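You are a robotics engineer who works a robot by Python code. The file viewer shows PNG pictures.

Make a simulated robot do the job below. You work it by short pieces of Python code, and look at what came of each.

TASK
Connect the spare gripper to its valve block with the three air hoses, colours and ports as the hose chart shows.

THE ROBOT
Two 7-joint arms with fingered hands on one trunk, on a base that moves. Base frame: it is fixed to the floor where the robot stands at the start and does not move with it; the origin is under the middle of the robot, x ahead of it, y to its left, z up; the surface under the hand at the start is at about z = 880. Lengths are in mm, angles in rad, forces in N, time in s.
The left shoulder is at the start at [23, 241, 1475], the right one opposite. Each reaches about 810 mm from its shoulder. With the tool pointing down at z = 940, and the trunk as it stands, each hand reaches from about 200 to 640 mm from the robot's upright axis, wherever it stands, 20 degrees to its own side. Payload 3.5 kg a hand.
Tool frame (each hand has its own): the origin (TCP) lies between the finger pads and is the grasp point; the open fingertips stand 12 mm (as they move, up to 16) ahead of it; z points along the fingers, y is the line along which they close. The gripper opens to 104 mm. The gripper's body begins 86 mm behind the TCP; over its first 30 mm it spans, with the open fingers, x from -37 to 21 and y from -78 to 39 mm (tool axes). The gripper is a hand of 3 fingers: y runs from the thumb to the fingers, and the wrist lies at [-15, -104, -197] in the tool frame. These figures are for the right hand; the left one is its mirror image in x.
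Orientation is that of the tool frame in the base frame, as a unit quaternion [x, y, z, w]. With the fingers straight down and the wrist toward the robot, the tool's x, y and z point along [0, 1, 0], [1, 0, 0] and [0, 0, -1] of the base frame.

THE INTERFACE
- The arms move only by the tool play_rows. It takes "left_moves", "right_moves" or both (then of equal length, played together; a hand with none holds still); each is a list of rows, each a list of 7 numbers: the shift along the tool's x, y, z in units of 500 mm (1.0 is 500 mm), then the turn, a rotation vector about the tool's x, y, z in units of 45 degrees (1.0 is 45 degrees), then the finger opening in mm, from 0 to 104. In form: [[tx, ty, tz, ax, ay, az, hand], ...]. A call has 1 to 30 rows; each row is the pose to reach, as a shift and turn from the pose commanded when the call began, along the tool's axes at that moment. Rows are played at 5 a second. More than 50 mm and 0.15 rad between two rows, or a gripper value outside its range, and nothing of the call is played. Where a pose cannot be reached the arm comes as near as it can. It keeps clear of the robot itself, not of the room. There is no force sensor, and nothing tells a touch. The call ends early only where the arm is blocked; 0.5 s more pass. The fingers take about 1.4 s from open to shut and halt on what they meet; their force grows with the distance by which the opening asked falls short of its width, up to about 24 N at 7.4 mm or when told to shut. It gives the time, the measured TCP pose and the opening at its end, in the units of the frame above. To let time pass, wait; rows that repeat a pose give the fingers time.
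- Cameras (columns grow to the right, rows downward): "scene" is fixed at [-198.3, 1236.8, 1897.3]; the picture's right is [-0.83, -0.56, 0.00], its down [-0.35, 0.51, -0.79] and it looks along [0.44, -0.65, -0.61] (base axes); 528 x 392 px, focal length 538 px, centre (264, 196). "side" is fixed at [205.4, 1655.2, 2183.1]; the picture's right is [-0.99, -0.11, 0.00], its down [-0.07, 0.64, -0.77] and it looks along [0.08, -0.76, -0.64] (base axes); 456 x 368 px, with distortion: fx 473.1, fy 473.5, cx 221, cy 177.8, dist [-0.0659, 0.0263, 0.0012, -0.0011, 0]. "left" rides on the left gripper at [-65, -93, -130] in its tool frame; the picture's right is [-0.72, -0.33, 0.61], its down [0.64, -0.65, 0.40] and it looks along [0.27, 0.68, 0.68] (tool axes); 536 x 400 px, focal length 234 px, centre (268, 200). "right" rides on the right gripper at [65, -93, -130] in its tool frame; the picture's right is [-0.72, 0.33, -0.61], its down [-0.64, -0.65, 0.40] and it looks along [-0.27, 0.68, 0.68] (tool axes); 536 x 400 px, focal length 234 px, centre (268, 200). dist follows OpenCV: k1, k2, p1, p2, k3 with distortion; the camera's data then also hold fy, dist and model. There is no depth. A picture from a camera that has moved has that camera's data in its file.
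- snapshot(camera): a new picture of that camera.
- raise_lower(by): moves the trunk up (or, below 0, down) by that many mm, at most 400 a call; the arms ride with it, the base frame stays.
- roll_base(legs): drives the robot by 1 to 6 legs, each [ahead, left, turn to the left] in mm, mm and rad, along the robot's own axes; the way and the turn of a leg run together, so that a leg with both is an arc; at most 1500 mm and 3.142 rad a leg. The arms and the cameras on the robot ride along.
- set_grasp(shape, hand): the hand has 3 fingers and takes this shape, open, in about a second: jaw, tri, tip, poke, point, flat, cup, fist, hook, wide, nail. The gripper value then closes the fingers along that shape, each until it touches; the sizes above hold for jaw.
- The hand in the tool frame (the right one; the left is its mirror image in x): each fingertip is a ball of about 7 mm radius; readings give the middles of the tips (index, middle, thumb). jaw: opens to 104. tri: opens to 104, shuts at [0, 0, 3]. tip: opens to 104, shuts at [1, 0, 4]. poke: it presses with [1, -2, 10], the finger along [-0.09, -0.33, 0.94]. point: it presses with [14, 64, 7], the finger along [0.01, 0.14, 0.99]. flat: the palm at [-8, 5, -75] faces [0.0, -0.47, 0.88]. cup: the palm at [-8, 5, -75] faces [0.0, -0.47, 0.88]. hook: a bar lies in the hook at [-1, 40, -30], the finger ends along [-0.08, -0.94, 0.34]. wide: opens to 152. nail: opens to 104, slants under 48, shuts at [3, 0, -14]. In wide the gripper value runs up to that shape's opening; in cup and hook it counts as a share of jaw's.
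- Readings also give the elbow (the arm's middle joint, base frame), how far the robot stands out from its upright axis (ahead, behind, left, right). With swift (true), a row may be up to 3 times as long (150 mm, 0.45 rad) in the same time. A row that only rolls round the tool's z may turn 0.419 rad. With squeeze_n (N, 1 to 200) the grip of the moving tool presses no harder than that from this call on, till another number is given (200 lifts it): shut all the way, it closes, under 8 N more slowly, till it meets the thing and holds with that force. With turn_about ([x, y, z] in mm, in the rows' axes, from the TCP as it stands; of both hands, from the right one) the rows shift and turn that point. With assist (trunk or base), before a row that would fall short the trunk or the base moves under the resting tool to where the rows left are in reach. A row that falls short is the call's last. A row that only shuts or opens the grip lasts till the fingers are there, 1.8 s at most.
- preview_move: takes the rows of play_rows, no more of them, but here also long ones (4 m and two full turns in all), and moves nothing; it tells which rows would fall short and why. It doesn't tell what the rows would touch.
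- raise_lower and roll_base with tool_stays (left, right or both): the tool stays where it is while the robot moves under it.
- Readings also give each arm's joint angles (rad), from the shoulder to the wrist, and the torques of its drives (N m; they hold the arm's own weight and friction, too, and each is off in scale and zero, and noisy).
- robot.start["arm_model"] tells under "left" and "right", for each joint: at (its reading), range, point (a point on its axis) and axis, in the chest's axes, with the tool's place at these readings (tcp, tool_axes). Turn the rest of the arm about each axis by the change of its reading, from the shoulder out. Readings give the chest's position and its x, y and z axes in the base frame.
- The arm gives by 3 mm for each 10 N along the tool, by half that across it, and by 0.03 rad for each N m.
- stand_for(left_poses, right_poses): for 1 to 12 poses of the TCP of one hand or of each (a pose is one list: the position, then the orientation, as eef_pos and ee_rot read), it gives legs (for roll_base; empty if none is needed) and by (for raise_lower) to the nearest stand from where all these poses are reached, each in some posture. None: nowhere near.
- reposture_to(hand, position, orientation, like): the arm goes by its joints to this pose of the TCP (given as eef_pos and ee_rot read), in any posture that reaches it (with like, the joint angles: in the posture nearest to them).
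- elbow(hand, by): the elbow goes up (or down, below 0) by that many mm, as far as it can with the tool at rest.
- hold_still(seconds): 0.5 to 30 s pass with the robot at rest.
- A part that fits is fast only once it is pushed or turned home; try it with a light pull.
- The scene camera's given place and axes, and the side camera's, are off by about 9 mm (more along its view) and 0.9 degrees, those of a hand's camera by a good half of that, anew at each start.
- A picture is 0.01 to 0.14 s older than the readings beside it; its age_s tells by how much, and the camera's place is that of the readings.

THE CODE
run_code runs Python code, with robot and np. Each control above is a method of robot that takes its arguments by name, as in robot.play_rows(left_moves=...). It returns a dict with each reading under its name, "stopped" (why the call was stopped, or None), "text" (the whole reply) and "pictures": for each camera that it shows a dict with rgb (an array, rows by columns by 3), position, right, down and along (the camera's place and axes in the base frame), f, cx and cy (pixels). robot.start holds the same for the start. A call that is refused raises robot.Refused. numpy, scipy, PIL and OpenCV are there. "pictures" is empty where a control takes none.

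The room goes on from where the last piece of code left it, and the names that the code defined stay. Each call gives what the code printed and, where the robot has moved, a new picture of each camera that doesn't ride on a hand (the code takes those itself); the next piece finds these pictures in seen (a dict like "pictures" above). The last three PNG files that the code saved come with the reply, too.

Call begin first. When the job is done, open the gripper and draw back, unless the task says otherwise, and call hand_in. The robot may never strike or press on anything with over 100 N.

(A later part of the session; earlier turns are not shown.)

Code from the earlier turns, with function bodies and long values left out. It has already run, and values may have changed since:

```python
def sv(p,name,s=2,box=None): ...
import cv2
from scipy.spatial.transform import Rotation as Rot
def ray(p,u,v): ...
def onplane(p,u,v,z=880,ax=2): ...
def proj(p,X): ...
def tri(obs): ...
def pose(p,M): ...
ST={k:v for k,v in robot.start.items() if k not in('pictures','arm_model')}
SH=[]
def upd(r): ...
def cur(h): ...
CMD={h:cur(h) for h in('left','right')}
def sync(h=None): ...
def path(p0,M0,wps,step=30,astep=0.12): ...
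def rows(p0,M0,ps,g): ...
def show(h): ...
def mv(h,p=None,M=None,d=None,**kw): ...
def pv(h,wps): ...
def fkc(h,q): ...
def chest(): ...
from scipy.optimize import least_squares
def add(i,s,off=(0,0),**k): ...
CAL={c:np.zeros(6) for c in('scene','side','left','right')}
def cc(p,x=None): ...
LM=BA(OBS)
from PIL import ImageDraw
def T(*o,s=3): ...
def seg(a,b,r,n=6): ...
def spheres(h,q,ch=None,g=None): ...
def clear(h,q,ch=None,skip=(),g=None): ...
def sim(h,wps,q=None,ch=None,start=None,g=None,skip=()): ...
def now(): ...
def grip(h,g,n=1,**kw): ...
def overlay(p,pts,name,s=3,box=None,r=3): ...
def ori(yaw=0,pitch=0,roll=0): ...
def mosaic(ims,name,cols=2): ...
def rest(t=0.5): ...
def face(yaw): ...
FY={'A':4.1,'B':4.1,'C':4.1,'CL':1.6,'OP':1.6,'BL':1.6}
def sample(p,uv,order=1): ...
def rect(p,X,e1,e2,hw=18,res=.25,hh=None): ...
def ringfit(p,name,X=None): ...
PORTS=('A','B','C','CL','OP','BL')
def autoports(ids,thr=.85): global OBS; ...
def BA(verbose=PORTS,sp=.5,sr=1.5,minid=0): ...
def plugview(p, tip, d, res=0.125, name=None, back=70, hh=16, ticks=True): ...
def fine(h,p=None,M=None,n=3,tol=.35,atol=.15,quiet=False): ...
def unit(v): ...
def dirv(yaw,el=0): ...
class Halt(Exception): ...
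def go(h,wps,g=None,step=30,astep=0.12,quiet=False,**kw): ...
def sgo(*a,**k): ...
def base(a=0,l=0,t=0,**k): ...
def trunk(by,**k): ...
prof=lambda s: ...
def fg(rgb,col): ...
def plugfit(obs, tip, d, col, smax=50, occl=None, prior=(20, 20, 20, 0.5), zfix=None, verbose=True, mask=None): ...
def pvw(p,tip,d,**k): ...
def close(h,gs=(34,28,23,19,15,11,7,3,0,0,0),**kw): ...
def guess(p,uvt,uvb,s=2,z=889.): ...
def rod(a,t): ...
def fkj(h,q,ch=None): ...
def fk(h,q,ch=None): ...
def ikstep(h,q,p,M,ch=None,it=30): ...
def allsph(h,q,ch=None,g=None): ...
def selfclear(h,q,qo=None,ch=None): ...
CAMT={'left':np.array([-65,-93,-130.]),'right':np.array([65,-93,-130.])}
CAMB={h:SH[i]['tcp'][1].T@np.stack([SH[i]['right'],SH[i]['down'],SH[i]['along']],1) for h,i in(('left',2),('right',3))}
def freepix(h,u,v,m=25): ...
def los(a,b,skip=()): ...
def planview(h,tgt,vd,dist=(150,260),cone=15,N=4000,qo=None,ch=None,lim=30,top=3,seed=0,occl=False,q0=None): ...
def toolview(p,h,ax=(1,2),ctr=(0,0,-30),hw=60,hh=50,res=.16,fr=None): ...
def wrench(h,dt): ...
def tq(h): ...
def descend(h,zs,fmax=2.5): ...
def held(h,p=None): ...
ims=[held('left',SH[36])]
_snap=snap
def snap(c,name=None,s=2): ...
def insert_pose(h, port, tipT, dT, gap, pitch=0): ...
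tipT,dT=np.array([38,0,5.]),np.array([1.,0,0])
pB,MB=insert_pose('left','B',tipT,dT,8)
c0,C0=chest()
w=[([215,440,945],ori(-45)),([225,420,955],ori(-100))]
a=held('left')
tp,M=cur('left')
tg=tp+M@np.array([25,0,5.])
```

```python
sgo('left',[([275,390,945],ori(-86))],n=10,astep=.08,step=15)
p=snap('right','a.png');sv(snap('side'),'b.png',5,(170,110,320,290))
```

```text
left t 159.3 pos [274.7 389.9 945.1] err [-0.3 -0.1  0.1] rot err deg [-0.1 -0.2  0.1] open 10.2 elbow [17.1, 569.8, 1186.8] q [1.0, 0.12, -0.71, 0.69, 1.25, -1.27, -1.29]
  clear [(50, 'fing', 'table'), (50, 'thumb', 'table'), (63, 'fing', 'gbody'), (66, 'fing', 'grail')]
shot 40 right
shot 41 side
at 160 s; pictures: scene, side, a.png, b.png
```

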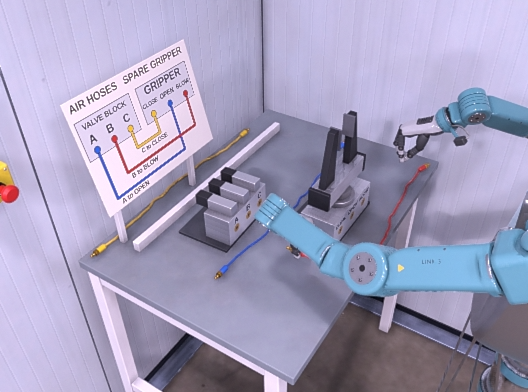

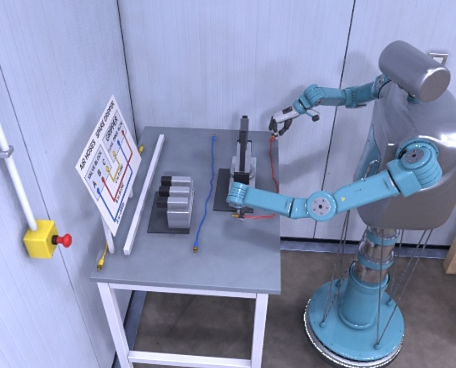

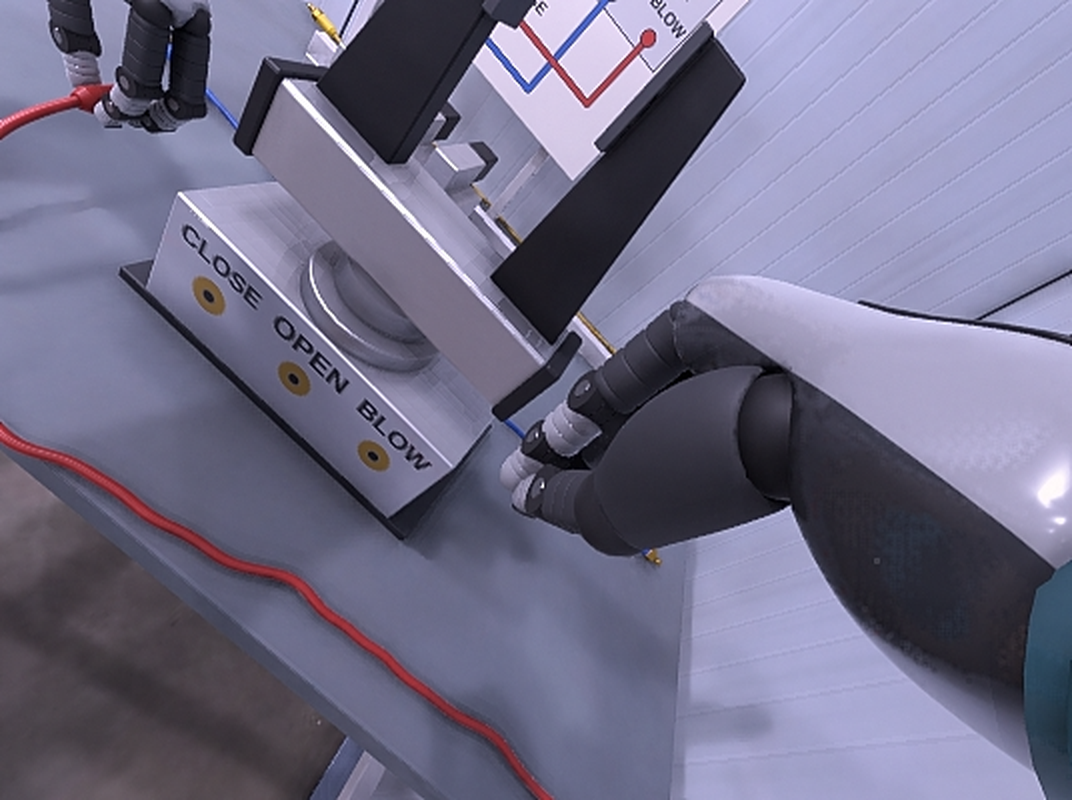

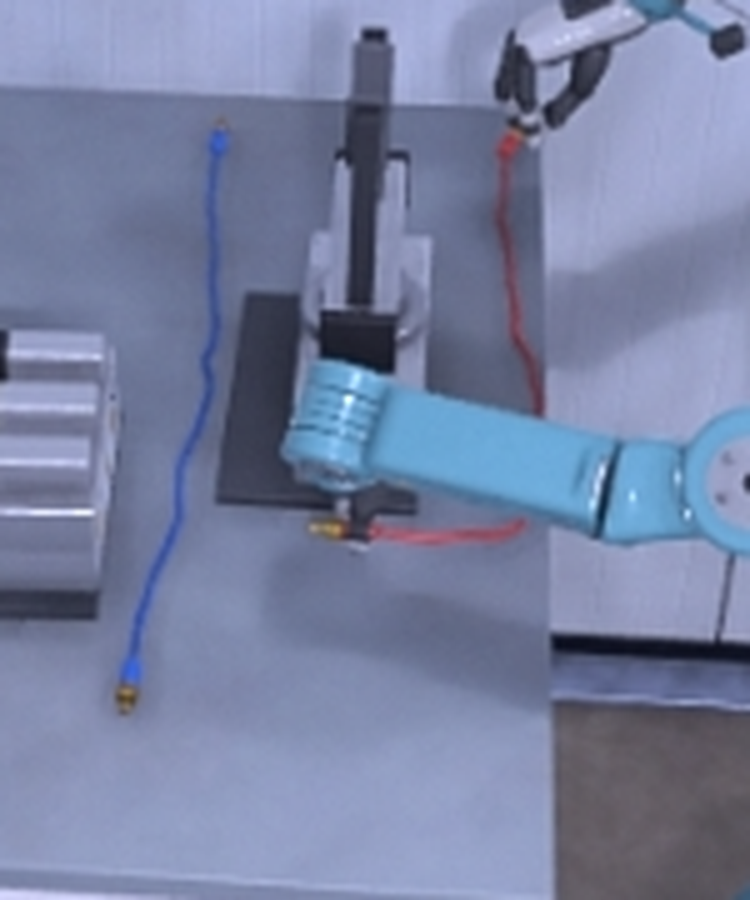

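```python
sgo('right',[([120,-50,1110],ori(15,-10,0))],n=6)
r=upd(robot.roll_base(legs=[[230,0,0]],tool_stays='left'));sync();now()
sgo('left',[([400,350,940],ori(-86))],n=10,astep=.08,step=15)
held('left').save('a.png')
```

```text
right t 161.9 pos [ 120.1  -50.3 1109.5] err [ 0.1 -0.3 -0.5] rot err deg [-0.2 -0.  -0.1] open 0.0 elbow [-259.4, -214.8, 1245.8] q [-0.38, 1.2, 0.4, 2.28, 1.04, -0.96, 0.32]
  clear [(74, 'upper', 'wallR'), (80, 'fore', 'wallR'), (170, 'fing', 'grail'), (184, 'thumb', 'grail')]
left [271.5 390.2 945.2] elbow [91.9, 699.6, 1105.8] [(50, 'fing', 'table'), (50, 'thumb', 'table'), (63, 'fing', 'gbody')]
right [ 346.7  -51.8 1107.6] elbow [-35.3, -214.7, 1243.8] [(74, 'upper', 'wallR'), (80, 'fore', 'wallR'), (112, 'cam', 'gfing')]
base [-54.2, 307.8, -0.002] chest [-36.5, 310.3, 1345.6] out [440.0, 240.0, 465.0, 600.0]
left t 169.1 pos [401.4 349.2 941.7] err [ 1.4 -0.8  1.7] rot err deg [-0.1 -0.2  0. ] open 9.5 elbow [179.7, 618.2, 1124.6] q [0.71, 0.29, -0.81, 1.4, 1.13, -1.25, -0.86]
  clear [(45, 'fing', 'table'), (45, 'thumb', 'table'), (48, 'fing', 'vbody'), (49, 'palm', 'valves')]
shot 42 left
9.5 [[-6.0, 11.8, 3.5], [10.9, 11.3, 4.6], [0.3, -12.5, 3.2]]
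at 169 s; pictures: scene, side, a.png
```

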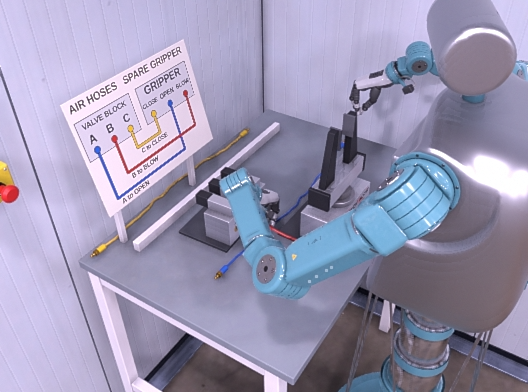

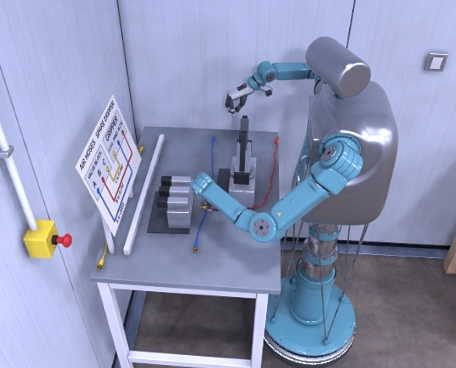

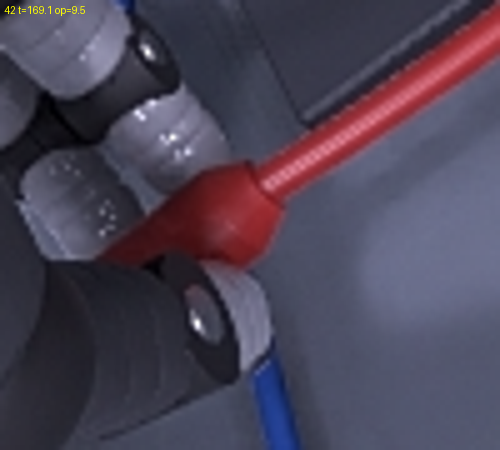

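```python
pB,MB=insert_pose('left','B',tipT,dT,15)
sgo('left',[(pB,MB)],n=10,step=10,lim=10)
qr,e=ikstep('right',ST['right_joint angles'],np.array([480,50,1080.]),ori(45,-20,0))
c1=planview('right',LM['B']-[12,0,0],[-.3,-.9,.3],dist=(130,290),cone=20,occl=True,q0=qr,N=14000,top=5)
c2=planview('right',LM['B']-[12,0,0],[-.1,-.5,.85],dist=(130,290),cone=20,occl=True,q0=qr,N=10000,top=5)
```

```text
left t 171.9 pos [421.8 328.  934.2] err [ 1.2 -1.3 -0.8] rot err deg [ 0.  -0.2 -0.2] open 9.6 elbow [198.7, 590.3, 1136.3] q [0.77, 0.2, -0.82, 1.23, 1.13, -1.23, -0.92]
  clear [(26, 'fing', 'vbody'), (27, 'palm', 'valves'), (32, 'fing', 'valves'), (36, 'palm', 'vbody')]
28 candidates
2.02 [ 546.   178.6 1020.9] ((69, -38, -25), (65, 107), 265, (38, 'fore', 'grail'), (130, 123)) [0.55, 0.45, -0.5, 1.32, 1.75, -0.59, -1.54]
2.14 [523.7 162.8 977.4] ((24, -25, 15), (40, 164), 258, (30, 'fore', 'grail'), (138, 135)) [0.54, 0.53, -0.62, 1.42, 1.09, -0.53, -0.19]
2.15 [ 525.6  181.7 1068.8] ((95, -31, -61), (76, 61), 274, (30, 'fore', 'grail'), (115, 120)) [0.4, 0.47, -0.41, 1.53, 1.9, -0.56, -2.16]
2.2 [523.8 128.9 973.7] ((58, -16, -18), (155, 43), 290, (31, 'cam', 'grail'), (146, 152)) [0.64, 0.6, -0.71, 1.44, 1.11, -0.67, -0.74]
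2.25 [ 474.9  217.  1077.7] ((115, -46, -57), (50, 224), 277, (33, 'cam', 'grail'), (79, 101)) [0.46, 0.35, -0.27, 1.3, 2.11, -1.11, -2.19]
15 candidates
1.95 [ 560.   218.4 1045.2] ((32, -21, 20), (43, 275), 280, (40, 'fing', 'valves'), (127, 129)) [0.84, 0.39, -0.66, 1.2, 1.31, -0.79, -0.32]
1.98 [535.4 180.3 934.2] ((27, 2, 7), (45, 92), 211, (30, 'fore', 'gfing'), (93, 118)) [0.86, 0.33, -0.83, 1.07, 0.89, -0.93, -0.01]
2.09 [ 542.8  214.2 1033.2] ((11, -18, 42), (85, 344), 278, (38, 'fing', 'valves'), (113, 122)) [0.65, 0.42, -0.57, 1.31, 1.33, -0.63, -0.01]
2.12 [510.8 164.1 982.6] ((3, 18, 14), (38, 190), 259, (36, 'fore', 'gfing'), (128, 128)) [0.93, 0.36, -0.78, 1.17, 0.83, -1.31, 0.55]
2.12 [481.3 150.7 997.5] ((-1, 23, 8), (43, 150), 267, (31, 'fore', 'gfing'), (130, 133)) [0.93, 0.39, -0.8, 1.31, 0.78, -1.51, 0.68]
at 172 s; pictures: scene, side
```

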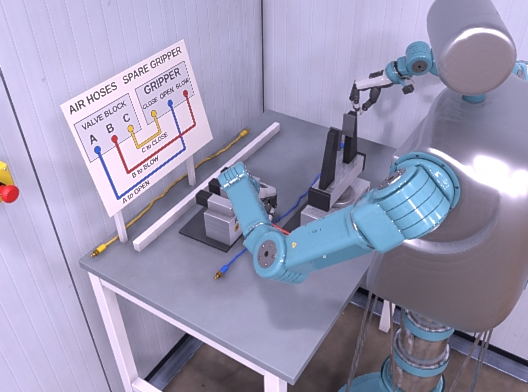

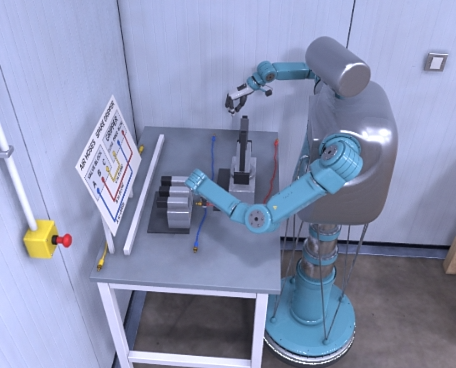

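```python
w=[([480,20,1080],ori(40,-25,-10)),([546,165,1021],ori(69,-38,-25))]
sim('right',w);sgo('right',w,n=3,lim=25);rest()
def zoom(p,X,hw=40,s=10,pts=None):
    u,v=proj(cc(p),X);b=(int(u-hw),int(v-hw*.75),int(u+hw),int(v+hw*.75));return overlay(p,pts or [],None,s=s,box=b)
def tipW(h): tp,M=cur(h);return tp+M@tipT,M@dT
p=snap('right','a.png');ps=snap('scene')
mosaic([zoom(p,LM['B']-[20,0,0],pts={'B':LM['B'],'t':tipW('left')[0]}),zoom(ps,LM['B']-[20,0,0],pts={'B':LM['B'],'t':tipW('left')[0]})],'b.png')
```

```text
sim right ikerr 0.0 q [0.56, 0.5, -0.53, 1.31, 1.83, -0.58, -1.57] elbow [ 139.7  -61.7 1121. ] [(24, 'cam', 'grail'), (50, 'fore', 'grail'), (55, 'cam', 'gfing'), (56, 'cam', 'gbody'), (68, 'fing', 'vbody')]
HALT predicted [(24, 'cam', 'grail'), (55, 'cam', 'gfing'), (86, 'cam', 'gbody')] [ 517.7  102.9 1046.3]
right t 175.6 pos [ 499.3   62.7 1065. ] err [0.4 1.3 1.9] rot err deg [-0.1 -0.  -0.1] open 0.0 elbow [87.7, -152.2, 1168.2] q [0.47, 0.88, -0.51, 1.74, 1.28, -0.54, -0.57]
Traceback (most recent call last):
  File "code37", line 3, in <module>
    sim('right',w);sgo('right',w,n=3,lim=25);rest()
                   ~~~^^^^^^^^^^^^^^^^^^^^^^
  File "code20", line 19, in sgo
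    if not _sgo(*a,**k): raise Halt()
                         ^^^^^^^^^^^^
Halt
at 176 s; pictures: scene, side
```

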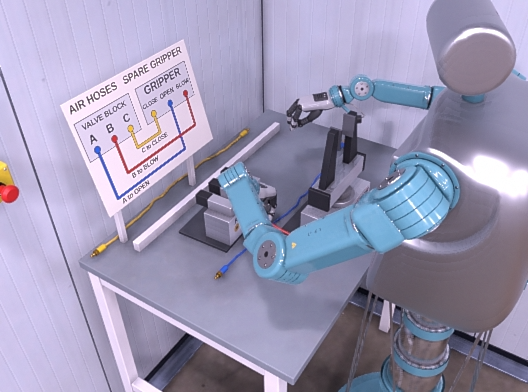

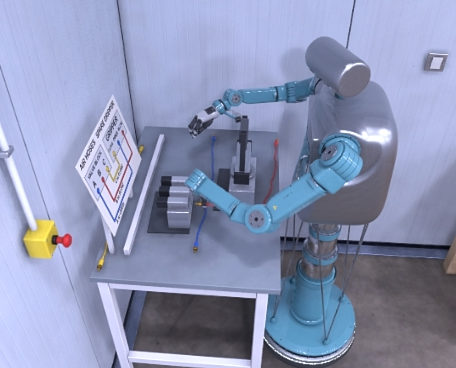

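```python
def zoom(p,X,hw=40,s=10,pts=None):
    u,v=proj(cc(p),X);b=(int(u-hw),int(v-hw*.75),int(u+hw),int(v+hw*.75));return overlay(p,pts or [],None,s=s,box=b)
def tipW(h): tp,M=cur(h);return tp+M@tipT,M@dT
w=[([560,90,1050],ori(60,-33,-20)),([560,165,1021],ori(69,-38,-25))]
sim('right',w);sgo('right',w,n=3,lim=25);rest()
p=snap('right','a.png');ps=snap('scene')
mosaic([zoom(p,LM['B']-[20,0,0],pts={'B':LM['B'],'t':tipW('left')[0]}),zoom(ps,LM['B']-[20,0,0],pts={'B':LM['B'],'t':tipW('left')[0]})],'b.png')
```

```text
sim right ikerr 0.0 q [0.6, 0.45, -0.5, 1.23, 1.81, -0.63, -1.6] elbow [ 150.9  -49.2 1121.8] [(48, 'cam', 'grail'), (52, 'fore', 'grail'), (66, 'cam', 'gbody'), (68, 'fing', 'vbody'), (75, 'cam', 'gfing')]
right t 178.5 pos [ 558.9  165.5 1023.7] err [-1.1  0.5  2.7] rot err deg [-0.2  0.   0.2] open 0.0 elbow [149.7, -45.2, 1119.4] q [0.59, 0.44, -0.47, 1.24, 1.77, -0.64, -1.58]
  clear [(51, 'fore', 'grail'), (62, 'cam', 'grail'), (66, 'cam', 'gbody'), (68, 'fing', 'vbody')]
shot 43 right
shot 44 scene
at 179 s; pictures: scene, side, a.png, b.png
```

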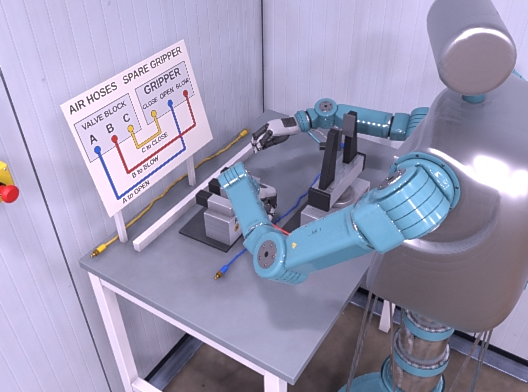

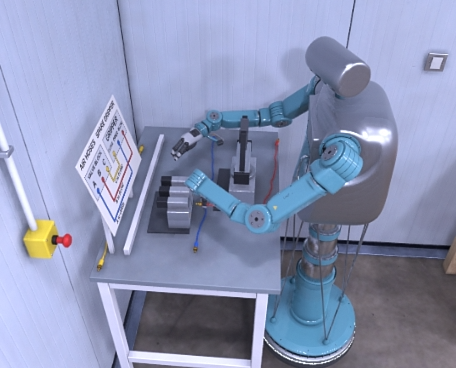

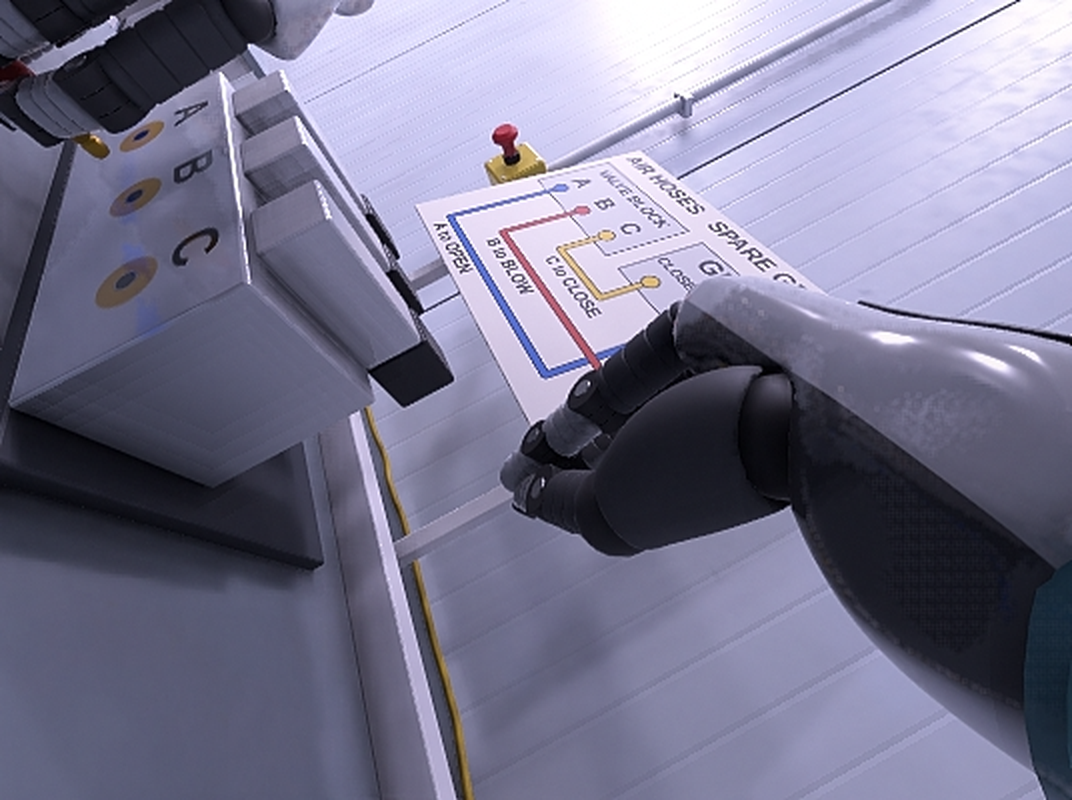

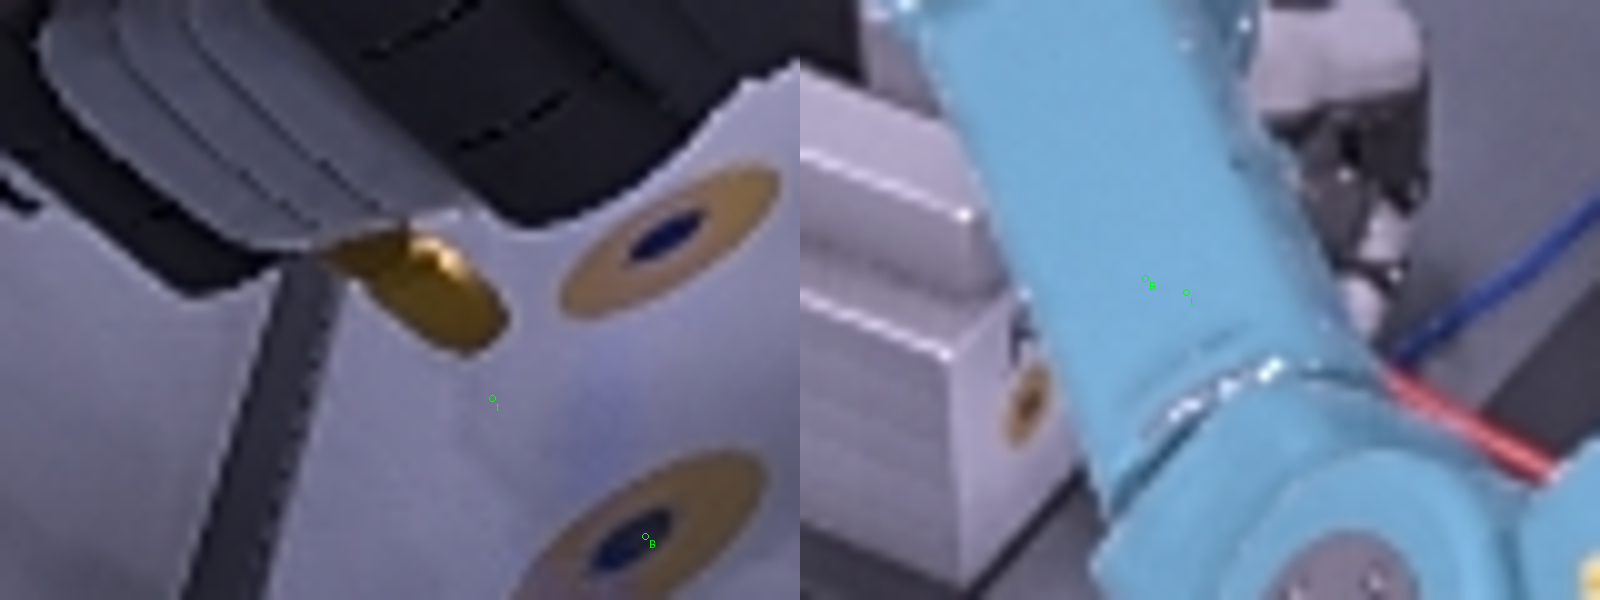

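```python
_cc=cc
def cc(p,x=None):
    if x is None: x=CAL[p['cam']]+p.get('fix',0)
    return _cc(p,x)
def localize(p,ports=PORTS,thr=.8,verbose=True):
    p.pop('fix',None);ob=[]
    for n in ports:
        try:r=ringfit(p,n)
        except Exception: r=None
        if r and r[2]>thr and abs(r[1][2]-12)<.8 and np.hypot(*r[1][:2])<9: ob.append((n,r[0],r[2]))
    if not ob: print('no ring');return
    f=lambda x:np.r_[np.concatenate([(proj(cc(p,CAL[p['cam']]+x),LM[n])-uv)/(.15 if q>.93 else .3) for n,uv,q in ob]),x/([1.]*3+[3.]*3)]
    s=least_squares(f,np.zeros(6));p['fix']=s.x
    if verbose:print(p['id'],[(n,round(q,2)) for n,_,q in ob],'fix',s.x,'res',s.fun[:-6])
def lookpose(h,cp,tgt,M0,uv):
    # orientation nearest to M0 that puts tgt at pixel uv, camera at cp
    a=M0@CAMB[h]@unit([(uv[0]-268)/234,(uv[1]-200)/234,1]);b=unit(np.array(tgt)-cp);rv=np.cross(a,b)
    M=Rot.from_rotvec(unit(rv+1e-12)*np.arccos(np.clip(a@b,-1,1))).as_matrix()@M0
    return np.array(cp)-M@CAMT[h],M
p1=SH[43];localize(p1);print(cc(p1)['position'])
tg=LM['B']-[20,0,0]
V=[lookpose('right',[440,95,975],tg,CMD['right'][1],(75,90)),lookpose('right',[455,140,1130],tg,ori(50,-15,0),(70,130))]
for w in V: print(w[0],w[1][:,2])
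q=sim('right',V[:1]);sim('right',V[1:],q=q,start=V[0])
```

```text
no ring
[ 406.1   86.9 1032.7]
[575.1 202.4 973.4] [ 0.5  0.6 -0.6]
[ 570.7  194.2 1014. ] [ 0.1  0.1 -1. ]
sim right ikerr 0.02 q [0.91, 0.14, -0.31, 0.28, 2.06, -1.12, -2.24] elbow [ 228.7   36.4 1171.4] [(18, 'fing', 'vbody'), (22, 'fore', 'grail'), (30, 'thumb', 'vbody'), (31, 'upper', 'gfing'), (32, 'fore', 'gfing')]
sim right ikerr 0.0 q [1.08, 0.34, -0.92, 0.89, 1.42, -0.93, -0.73] elbow [ 242.4   -8.6 1210.6] [(23, 'fing', 'vbody'), (25, 'fore', 'grail'), (35, 'thumb', 'vbody'), (38, 'fing', 'valves'), (44, 'fore', 'gfing')]
at 179 s; pictures: none, as the robot has not moved
```

```python
for n in 'ABC': print(n,ringfit(p1,n))
print(cc(p1)['along'],p1['rgb'].shape)
```

```text
A (array([71. , 67.9]), array([-0.7, -0.4, 12. ]), np.float64(0.7534009229067282))
B (array([68.4, 97.9]), array([-0.3, -0.1, 12.1]), np.float64(0.7334996710309087))
C (array([ 63.1, 141.2]), array([-1.2, -1. , 12.2]), np.float64(0.7935110550841584))
[0.8 0.6 0. ] (400, 536, 3)
at 179 s; pictures: none, as the robot has not moved
```

```python
localize(p1,'ABC',thr=.65)
w=[([555,150,975],ori(75,-30,-28))]
sim('right',w);sgo('right',w,n=3,lim=22);rest()
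p2=snap('right');localize(p2,'ABC',thr=.65);print(cc(p2)['position'])
w=[([555,150,1020],ori(60,-15,-10)),([550,175,1030],ori(45,-8,5))]
sim('right',w);sgo('right',w,n=3,lim=22);rest()
p3=snap('right','a.png');localize(p3,'ABC',thr=.65);print(cc(p3)['position'])
mosaic([zoom(p,LM['B']-[20,0,0],pts={'B':LM['B'],'t':tipW('left')[0]}) for p in(p2,p3)],'b.png')
```

```text
43 [('A', np.float64(0.75)), ('B', np.float64(0.73)), ('C', np.float64(0.79))] fix [ 0.1 -1.3  1.   0.5 -0.7 -2.1] res [ 0.1 -0.  -1.7  1.7  1.3 -1.7]
sim right ikerr 0.0 q [0.63, 0.42, -0.49, 1.08, 1.77, -0.74, -1.76] elbow [ 157.4  -40.9 1123.2] [(49, 'fore', 'grail'), (51, 'cam', 'gbody'), (64, 'cam', 'grail'), (66, 'fing', 'vbody'), (76, 'thumb', 'table')]
right t 179.9 pos [552.5 150.8 977.3] err [-2.5  0.8  2.3] rot err deg [-0.1 -0.1  0.1] open 0.0 elbow [157.8, -42.2, 1120.1] q [0.62, 0.42, -0.48, 1.1, 1.76, -0.74, -1.75]
  clear [(49, 'fore', 'grail'), (50, 'cam', 'gbody'), (63, 'cam', 'grail'), (71, 'fing', 'vbody')]
shot 45 right
45 [('B', np.float64(0.89)), ('C', np.float64(0.89))] fix [-0.4  0.2  0.  -0.8 -0.9 -0.9] res [-0.2  0.3  0.1 -0.2]
[406.6  62.6 999.2]
sim right ikerr 0.0 q [0.98, 0.45, -0.82, 1.16, 1.25, -0.98, -0.4] elbow [ 220.   -41.9 1193.7] [(57, 'fore', 'grail'), (61, 'cam', 'gbody'), (65, 'cam', 'grail'), (65, 'fing', 'vbody'), (66, 'fore', 'gfing')]
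right t 183.4 pos [ 550.1  177.4 1031.5] err [0.1 2.4 1.5] rot err deg [ 0.   0.1 -0. ] open 0.0 elbow [220.8, -41.2, 1197.3] q [0.99, 0.45, -0.83, 1.17, 1.25, -0.98, -0.39]
  clear [(63, 'fing', 'vbody'), (65, 'fing', 'valves'), (66, 'fore', 'gfing'), (73, 'thumb', 'vbody')]
shot 46 right
46 [('A', np.float64(0.95)), ('B', np.float64(0.93)), ('C', np.float64(0.97))] fix [-0.4 -0.8  0.7 -0.4 -0.2 -2.2] res [-0.4  1.6  0.1 -2.   0.2  0.3]
[ 430.5  137.1 1149.3]
at 184 s; pictures: scene, side, a.png, b.png
```

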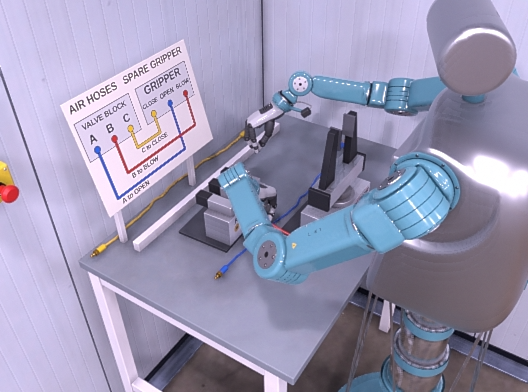

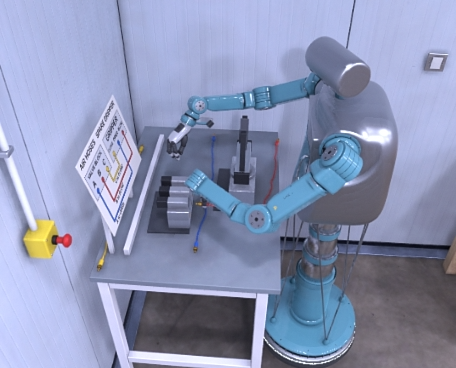

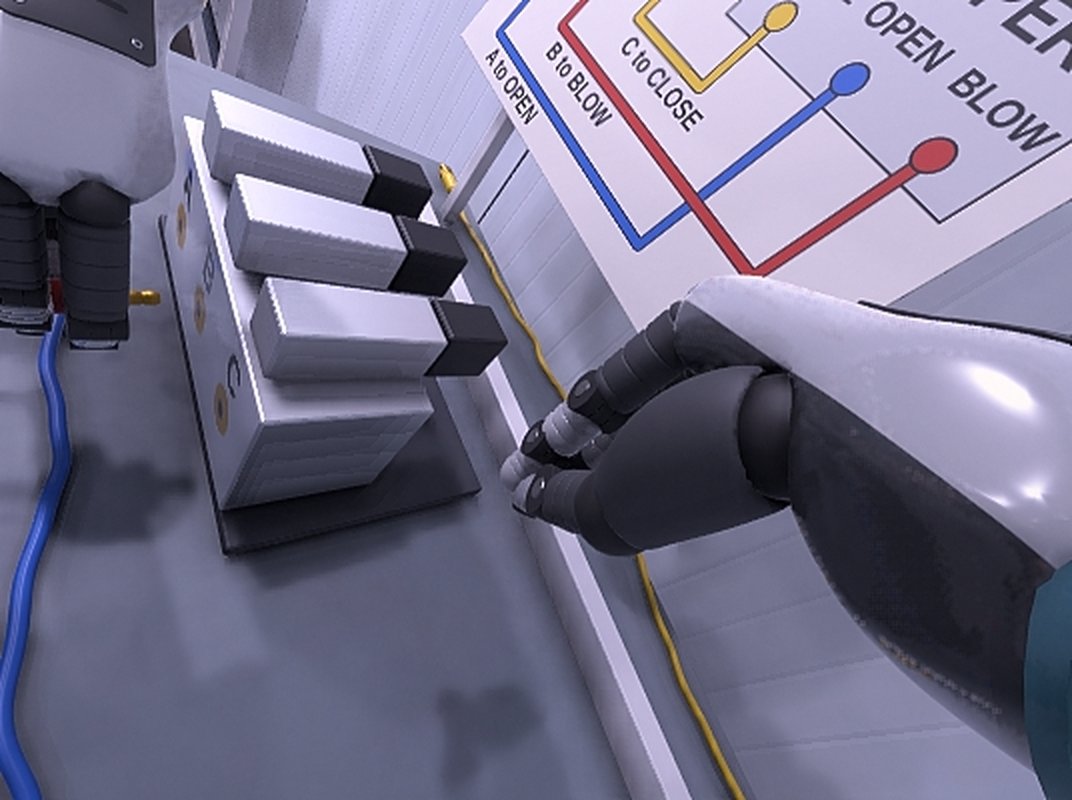

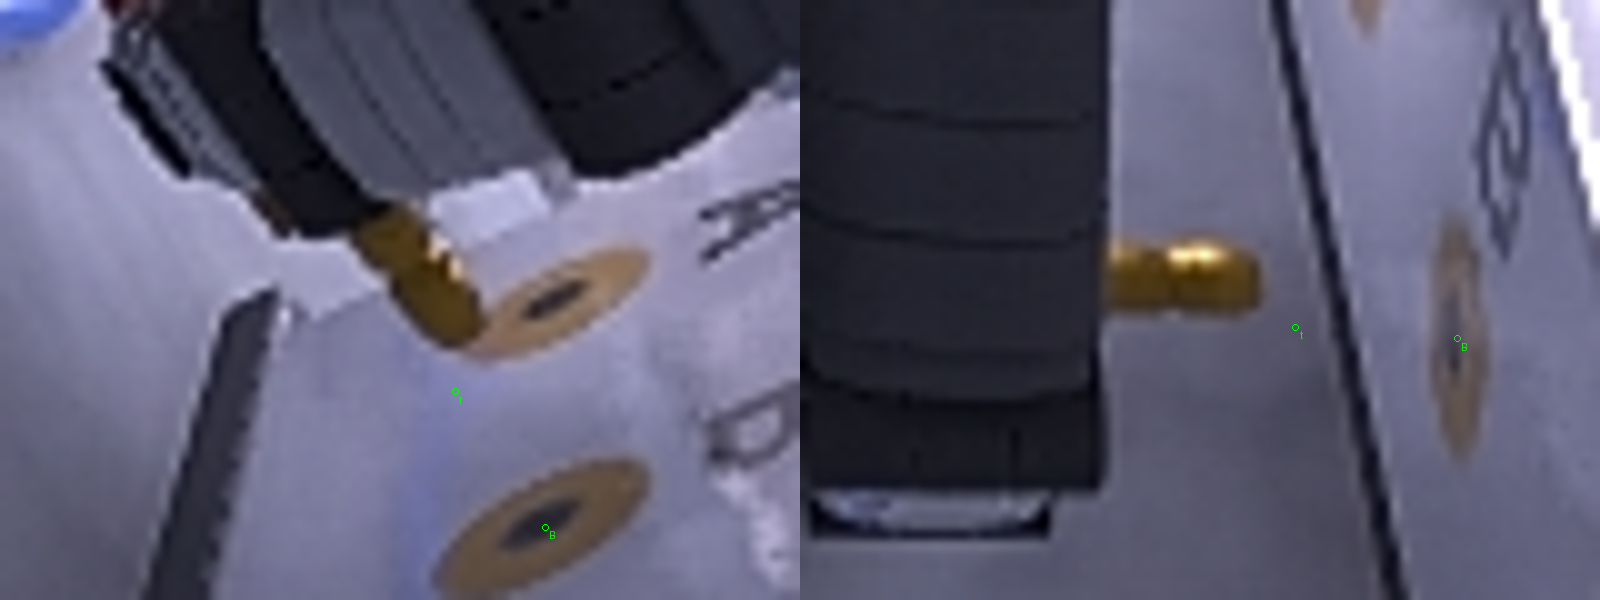

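```python
t0,d0=tipW('left')
tw,dw=plugfit([(p1,None),(p3,None)],t0+[-2,0,3],d0,'red',smax=10,prior=(20,20,20,.03))
def ringmask(p):
    H,Wd=p['rgb'].shape[:2];m=np.ones((H,Wd),np.uint8)
    for n in PORTS:
        nn,t,up=face(FY[n]);c=cc(p)
        if (LM[n]-c['position'])@nn<5 or (LM[n]-c['position'])@c['along']<30: continue
        a=np.linspace(0,6.28,30)[:,None];e=proj(c,LM[n]+13*(np.cos(a)*t+np.sin(a)*up))
        if np.abs(e).max()<3000: cv2.fillPoly(m,[np.round(e-.5).astype(np.int32)],0)
    return m>0
tw,dw=plugfit([(p1,None),(p2,None),(p3,None)],tw,d0,'red',smax=10,prior=(20,20,20,.03),mask={p['id']:ringmask(p) for p in(p1,p2,p3)})
tp=np.mean([p['meas']['left'][0] for p in(p1,p2,p3)],0);M=cur('left')[1]
print('tip in tool',M.T@(tw-tp),M.T@dw,[p['meas']['left'][0] for p in(p1,p2,p3)],CMD['left'][0])
n,t,up=face(FY['B']);print('tip vs port (n,t,up)',[(tw-LM['B'])@k for k in(n,t,up)])
po=snap('left');tp,M=cur('left')
o,dd=ray(cc(po),240+268/5,200+181/5);o=M.T@(o-tp);dd=M.T@dd
for y in(-1.5,0,1.5):print('rear',o+dd*(y-o[1])/dd[1])
mosaic([pvw(p,tw,dw) for p in(p1,p2,p3)]+[pvw(po,tw,dw)],'a.png');held('left',po).save('b.png')
```

```text
tip [457.55, 334.35, 933.26] dir [0.997, 0.077, 0.023] yaw 4.4 el 1.3 rms 0.150
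tip [457.58, 334.63, 933.35] dir [0.993, 0.077, 0.084] yaw 4.4 el 4.8 rms 0.111
tip in tool [35.3 -2.7  1.7] [ 1.  -0.  -0.1] [array([422.6, 329.4, 934.9]), array([422.6, 329.5, 934.9]), array([422.5, 329.5, 934.7])] [420.6 329.3 935. ]
tip vs port (n,t,up) [np.float64(-15.75205155314754), np.float64(2.5844582054469383), np.float64(3.353419427769495)]
shot 47 left
rear [-18.6  -1.5   5.2]
rear [-17.8   0.    7.4]
rear [-17.    1.5   9.6]
9.7 [[-6.0, 11.8, 3.5], [10.9, 11.3, 4.6], [0.3, -12.5, 3.2]]
at 184 s; pictures: a.png, b.png
```

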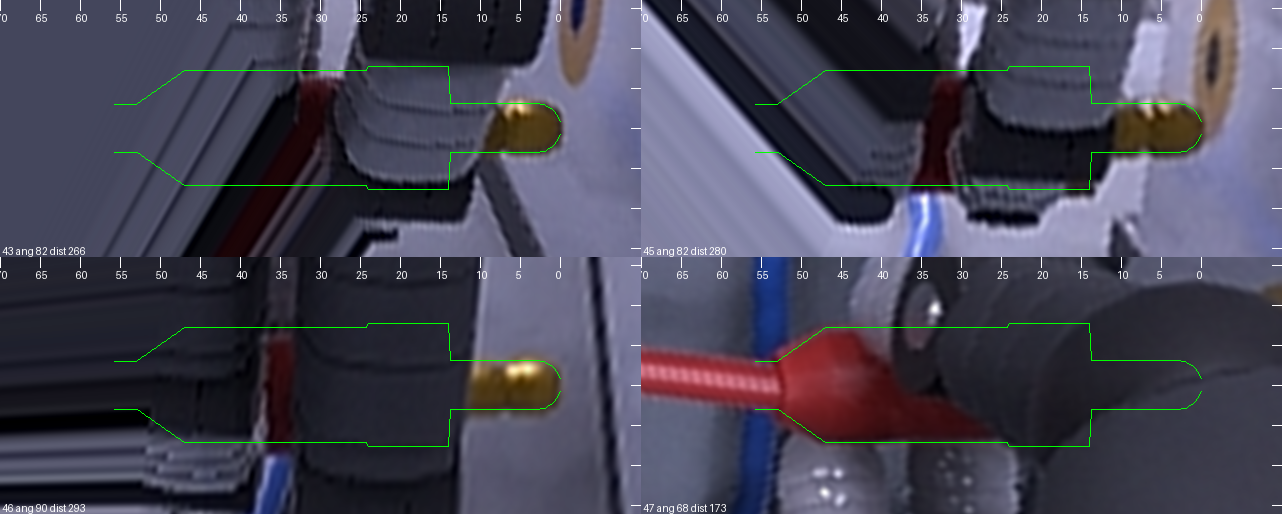

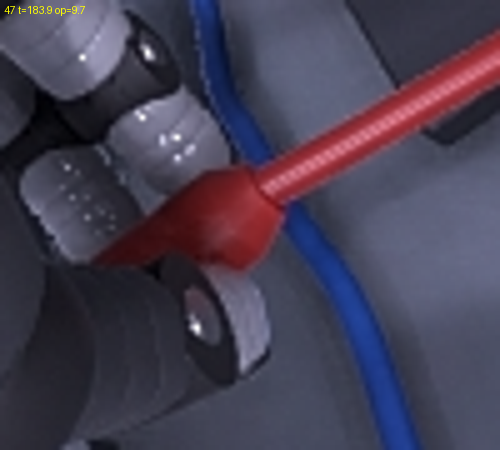

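```python
pc,Mc=CMD['left'];tipT=Mc.T@(tw-pc);print(tipT)
dT=unit([53,-2.7,-3.0])   # half of the tilt is corrected
def rel(X,port): n,t,up=face(FY[port]);return np.array([(X-LM[port])@k for k in(n,t,up)])
def tipC(h): tp,M=CMD[h];return tp+M@tipT,M@dT
pB,MB=insert_pose('left','B',tipT,dT,4)
mv('left',pB,MB,step=4);rest();T0=tq('left')
p=snap('right');localize(p,'AC',thr=.65)
t1,d1=plugfit([(p,None)],*tipC('left'),'red',smax=10,prior=(3,3,3,.02),mask={p['id']:ringmask(p)});print(rel(t1,'B'))
mosaic([zoom(p,LM['B']-[10,0,0],pts={'B':LM['B'],'t':tipC('left')[0]}),held('left')],'b.png')
```

```text
[37.2 -2.6  1.6]
left t 185.1 pos [432.8 330.1 933.7] err [ 0.3  0.6 -0. ] rot err deg [ 0.1 -0.   0.2] open 9.7 elbow [211.3, 572.2, 1146.0] q [0.84, 0.14, -0.81, 1.04, 1.2, -1.28, -1.03]
shot 48 right
48 [('C', np.float64(0.96))] fix [-0.  -0.3  0.   0.5 -0.   0.3] res [-0. -0.]
tip [468.6, 333.52, 930.05] dir [0.997, 0.073, 0.0] yaw 4.2 el 0.0 rms 0.237
[-4.8  0.7  0.1]
shot 49 left
9.7 [[-6.0, 11.8, 3.5], [10.9, 11.3, 4.6], [0.3, -12.5, 3.2]]
at 186 s; pictures: scene, side, b.png
```

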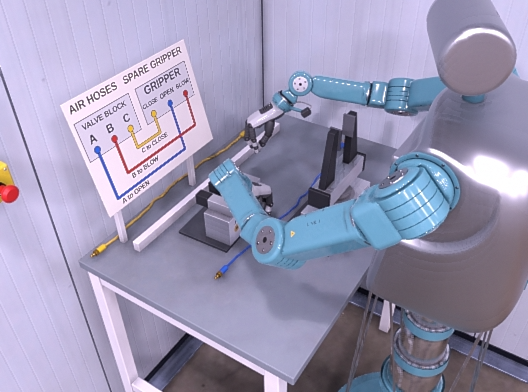

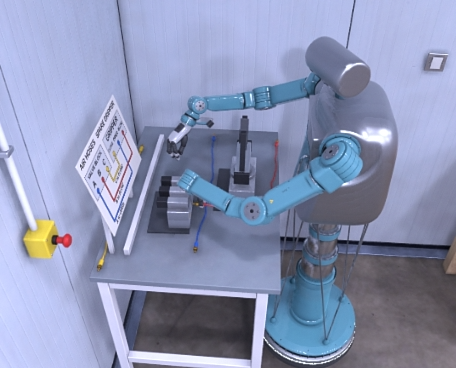

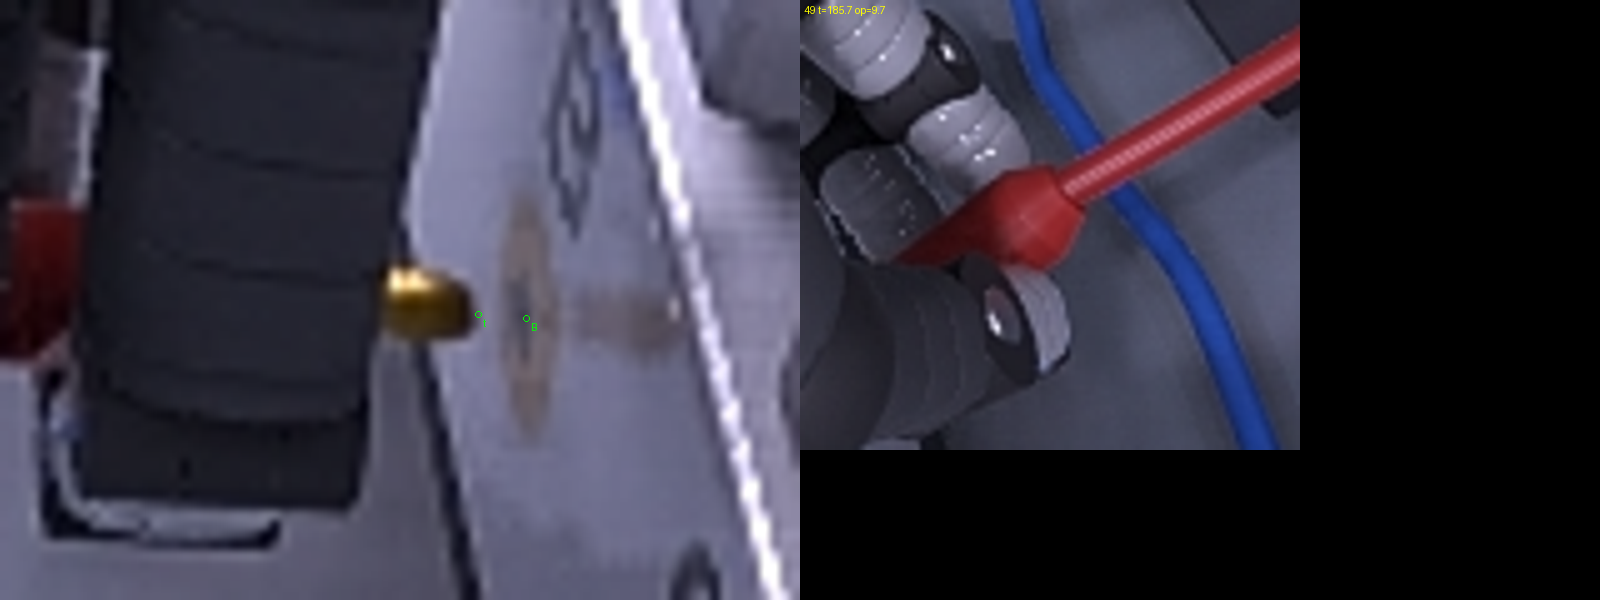

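```python
n,t,up=face(FY['B'])
mv('left',d=-.6*t+1.0*n,quiet=True);T0=tq('left')
ims=[]
def push(h,port,steps,obs,fmax=6,ims=None):
    n,t,up=face(FY[port])
    for s in steps:
        mv(h,d=s*n,quiet=True);F=wrench(h,tq(h)-T0);Fr=np.array([F@n,F@t,F@up])
        print('cmd tip',rel(tipC(h)[0],port),'meas',rel(tipW(h)[0],port),'F',Fr,'op',ST[h+'_opening'])
        if ims is not None and obs: 
            p=_snap(obs);ims.append(zoom(p,LM[port]-5*n,hw=26,s=7.5))
        if np.linalg.norm(F)>fmax:break
push('left','B',[1.5]*6,'right',ims=ims)
mosaic(ims,'a.png',3);held('left').save('b.png')
```

```text
cmd tip [-1.5 -0.6  0. ] meas [-0.7 -0.3 -0.8] F [ 0.1 -0.4  0.3] op 9.7
shot 50 right
cmd tip [-0.  -0.6  0. ] meas [-0.2 -0.5 -0.6] F [-0.2 -0.1 -0.3] op 10.2
shot 51 right
cmd tip [ 1.5 -0.6  0. ] meas [ 1.4  0.8 -0. ] F [-0.2 -0.1 -0.3] op 10.2
shot 52 right
cmd tip [ 3.  -0.6  0. ] meas [ 2.3  0.5 -0.9] F [-0.4 -0.1 -0.2] op 10.2
shot 53 right
cmd tip [ 4.5 -0.6  0. ] meas [ 4.9 -0.1 -0.8] F [-1.  -2.2 -1.9] op 9.7
shot 54 right
cmd tip [ 6.  -0.6  0. ] meas [ 5.2 -0.  -0.7] F [-2.9 -0.8 -0.8] op 9.7
shot 55 right
shot 56 left
9.7 [[-6.0, 11.8, 3.5], [10.9, 11.3, 4.6], [0.3, -12.5, 3.2]]
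at 190 s; pictures: scene, side, a.png, b.png
```

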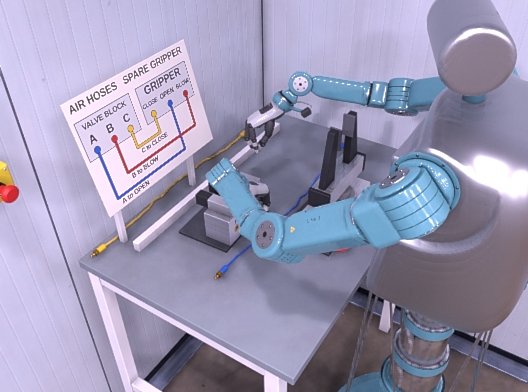

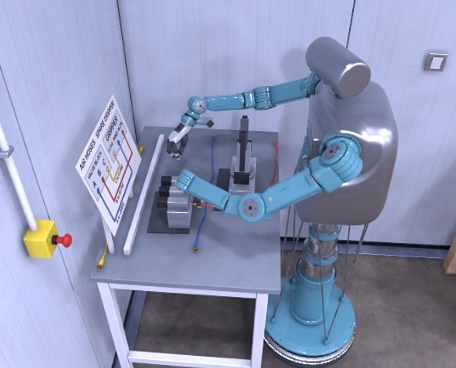

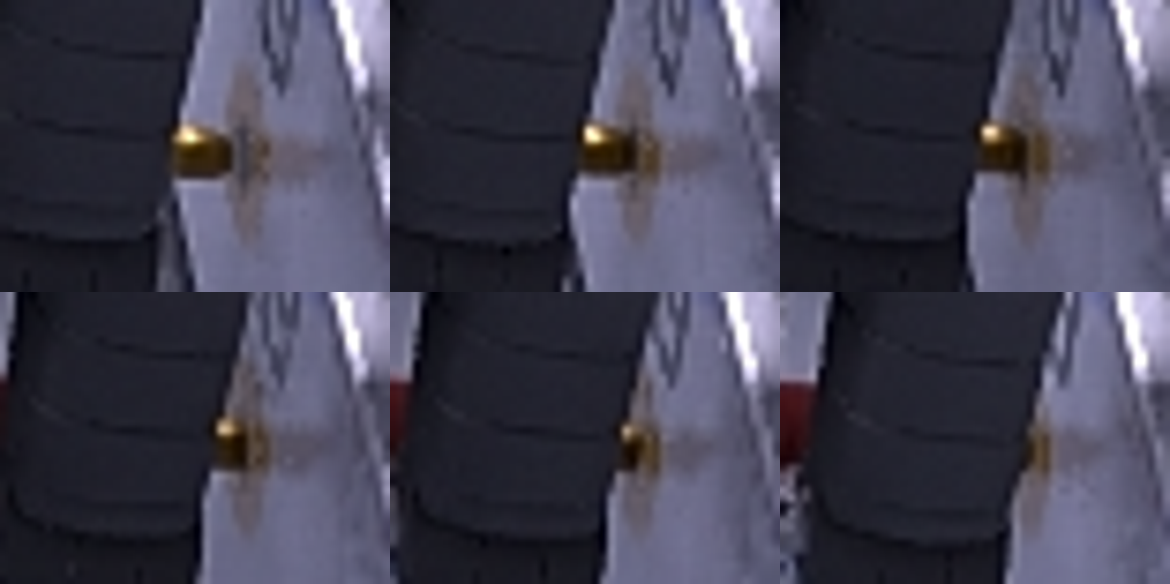

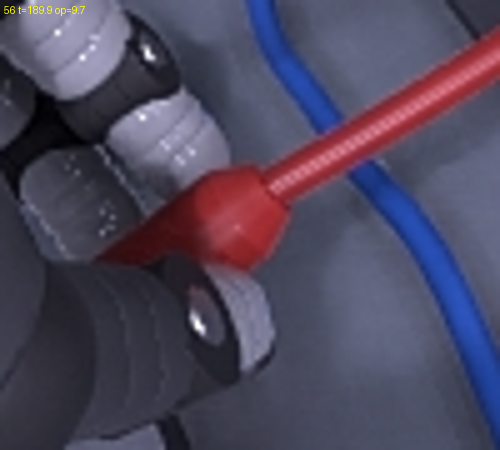

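```python
ims=[]
push('left','B',[1.5]*4,None,fmax=9)
p=snap('right');zoom(p,LM['B']+[-10,0,30],hw=70,s=7).save('a.png');held('left').save('b.png')
```

```text
cmd tip [ 7.5 -0.6  0. ] meas [ 4.8 -0.2 -1.1] F [-3.6 -1.1 -1.4] op 9.7
cmd tip [ 9.  -0.6  0. ] meas [ 6.5 -1.  -1. ] F [-4.9 -1.6 -1.6] op 9.7
cmd tip [10.5 -0.6  0. ] meas [ 9.5 -0.  -0.6] F [-3.6 -3.2 -1.5] op 9.7
cmd tip [12.  -0.6  0. ] meas [ 9.7  0.4 -1. ] F [-6.3 -2.  -1.8] op 9.7
shot 57 right
shot 58 left
9.7 [[-6.0, 11.8, 3.5], [10.9, 11.3, 4.6], [0.1, -12.8, 2.4]]
at 193 s; pictures: scene, side, a.png, b.png
```

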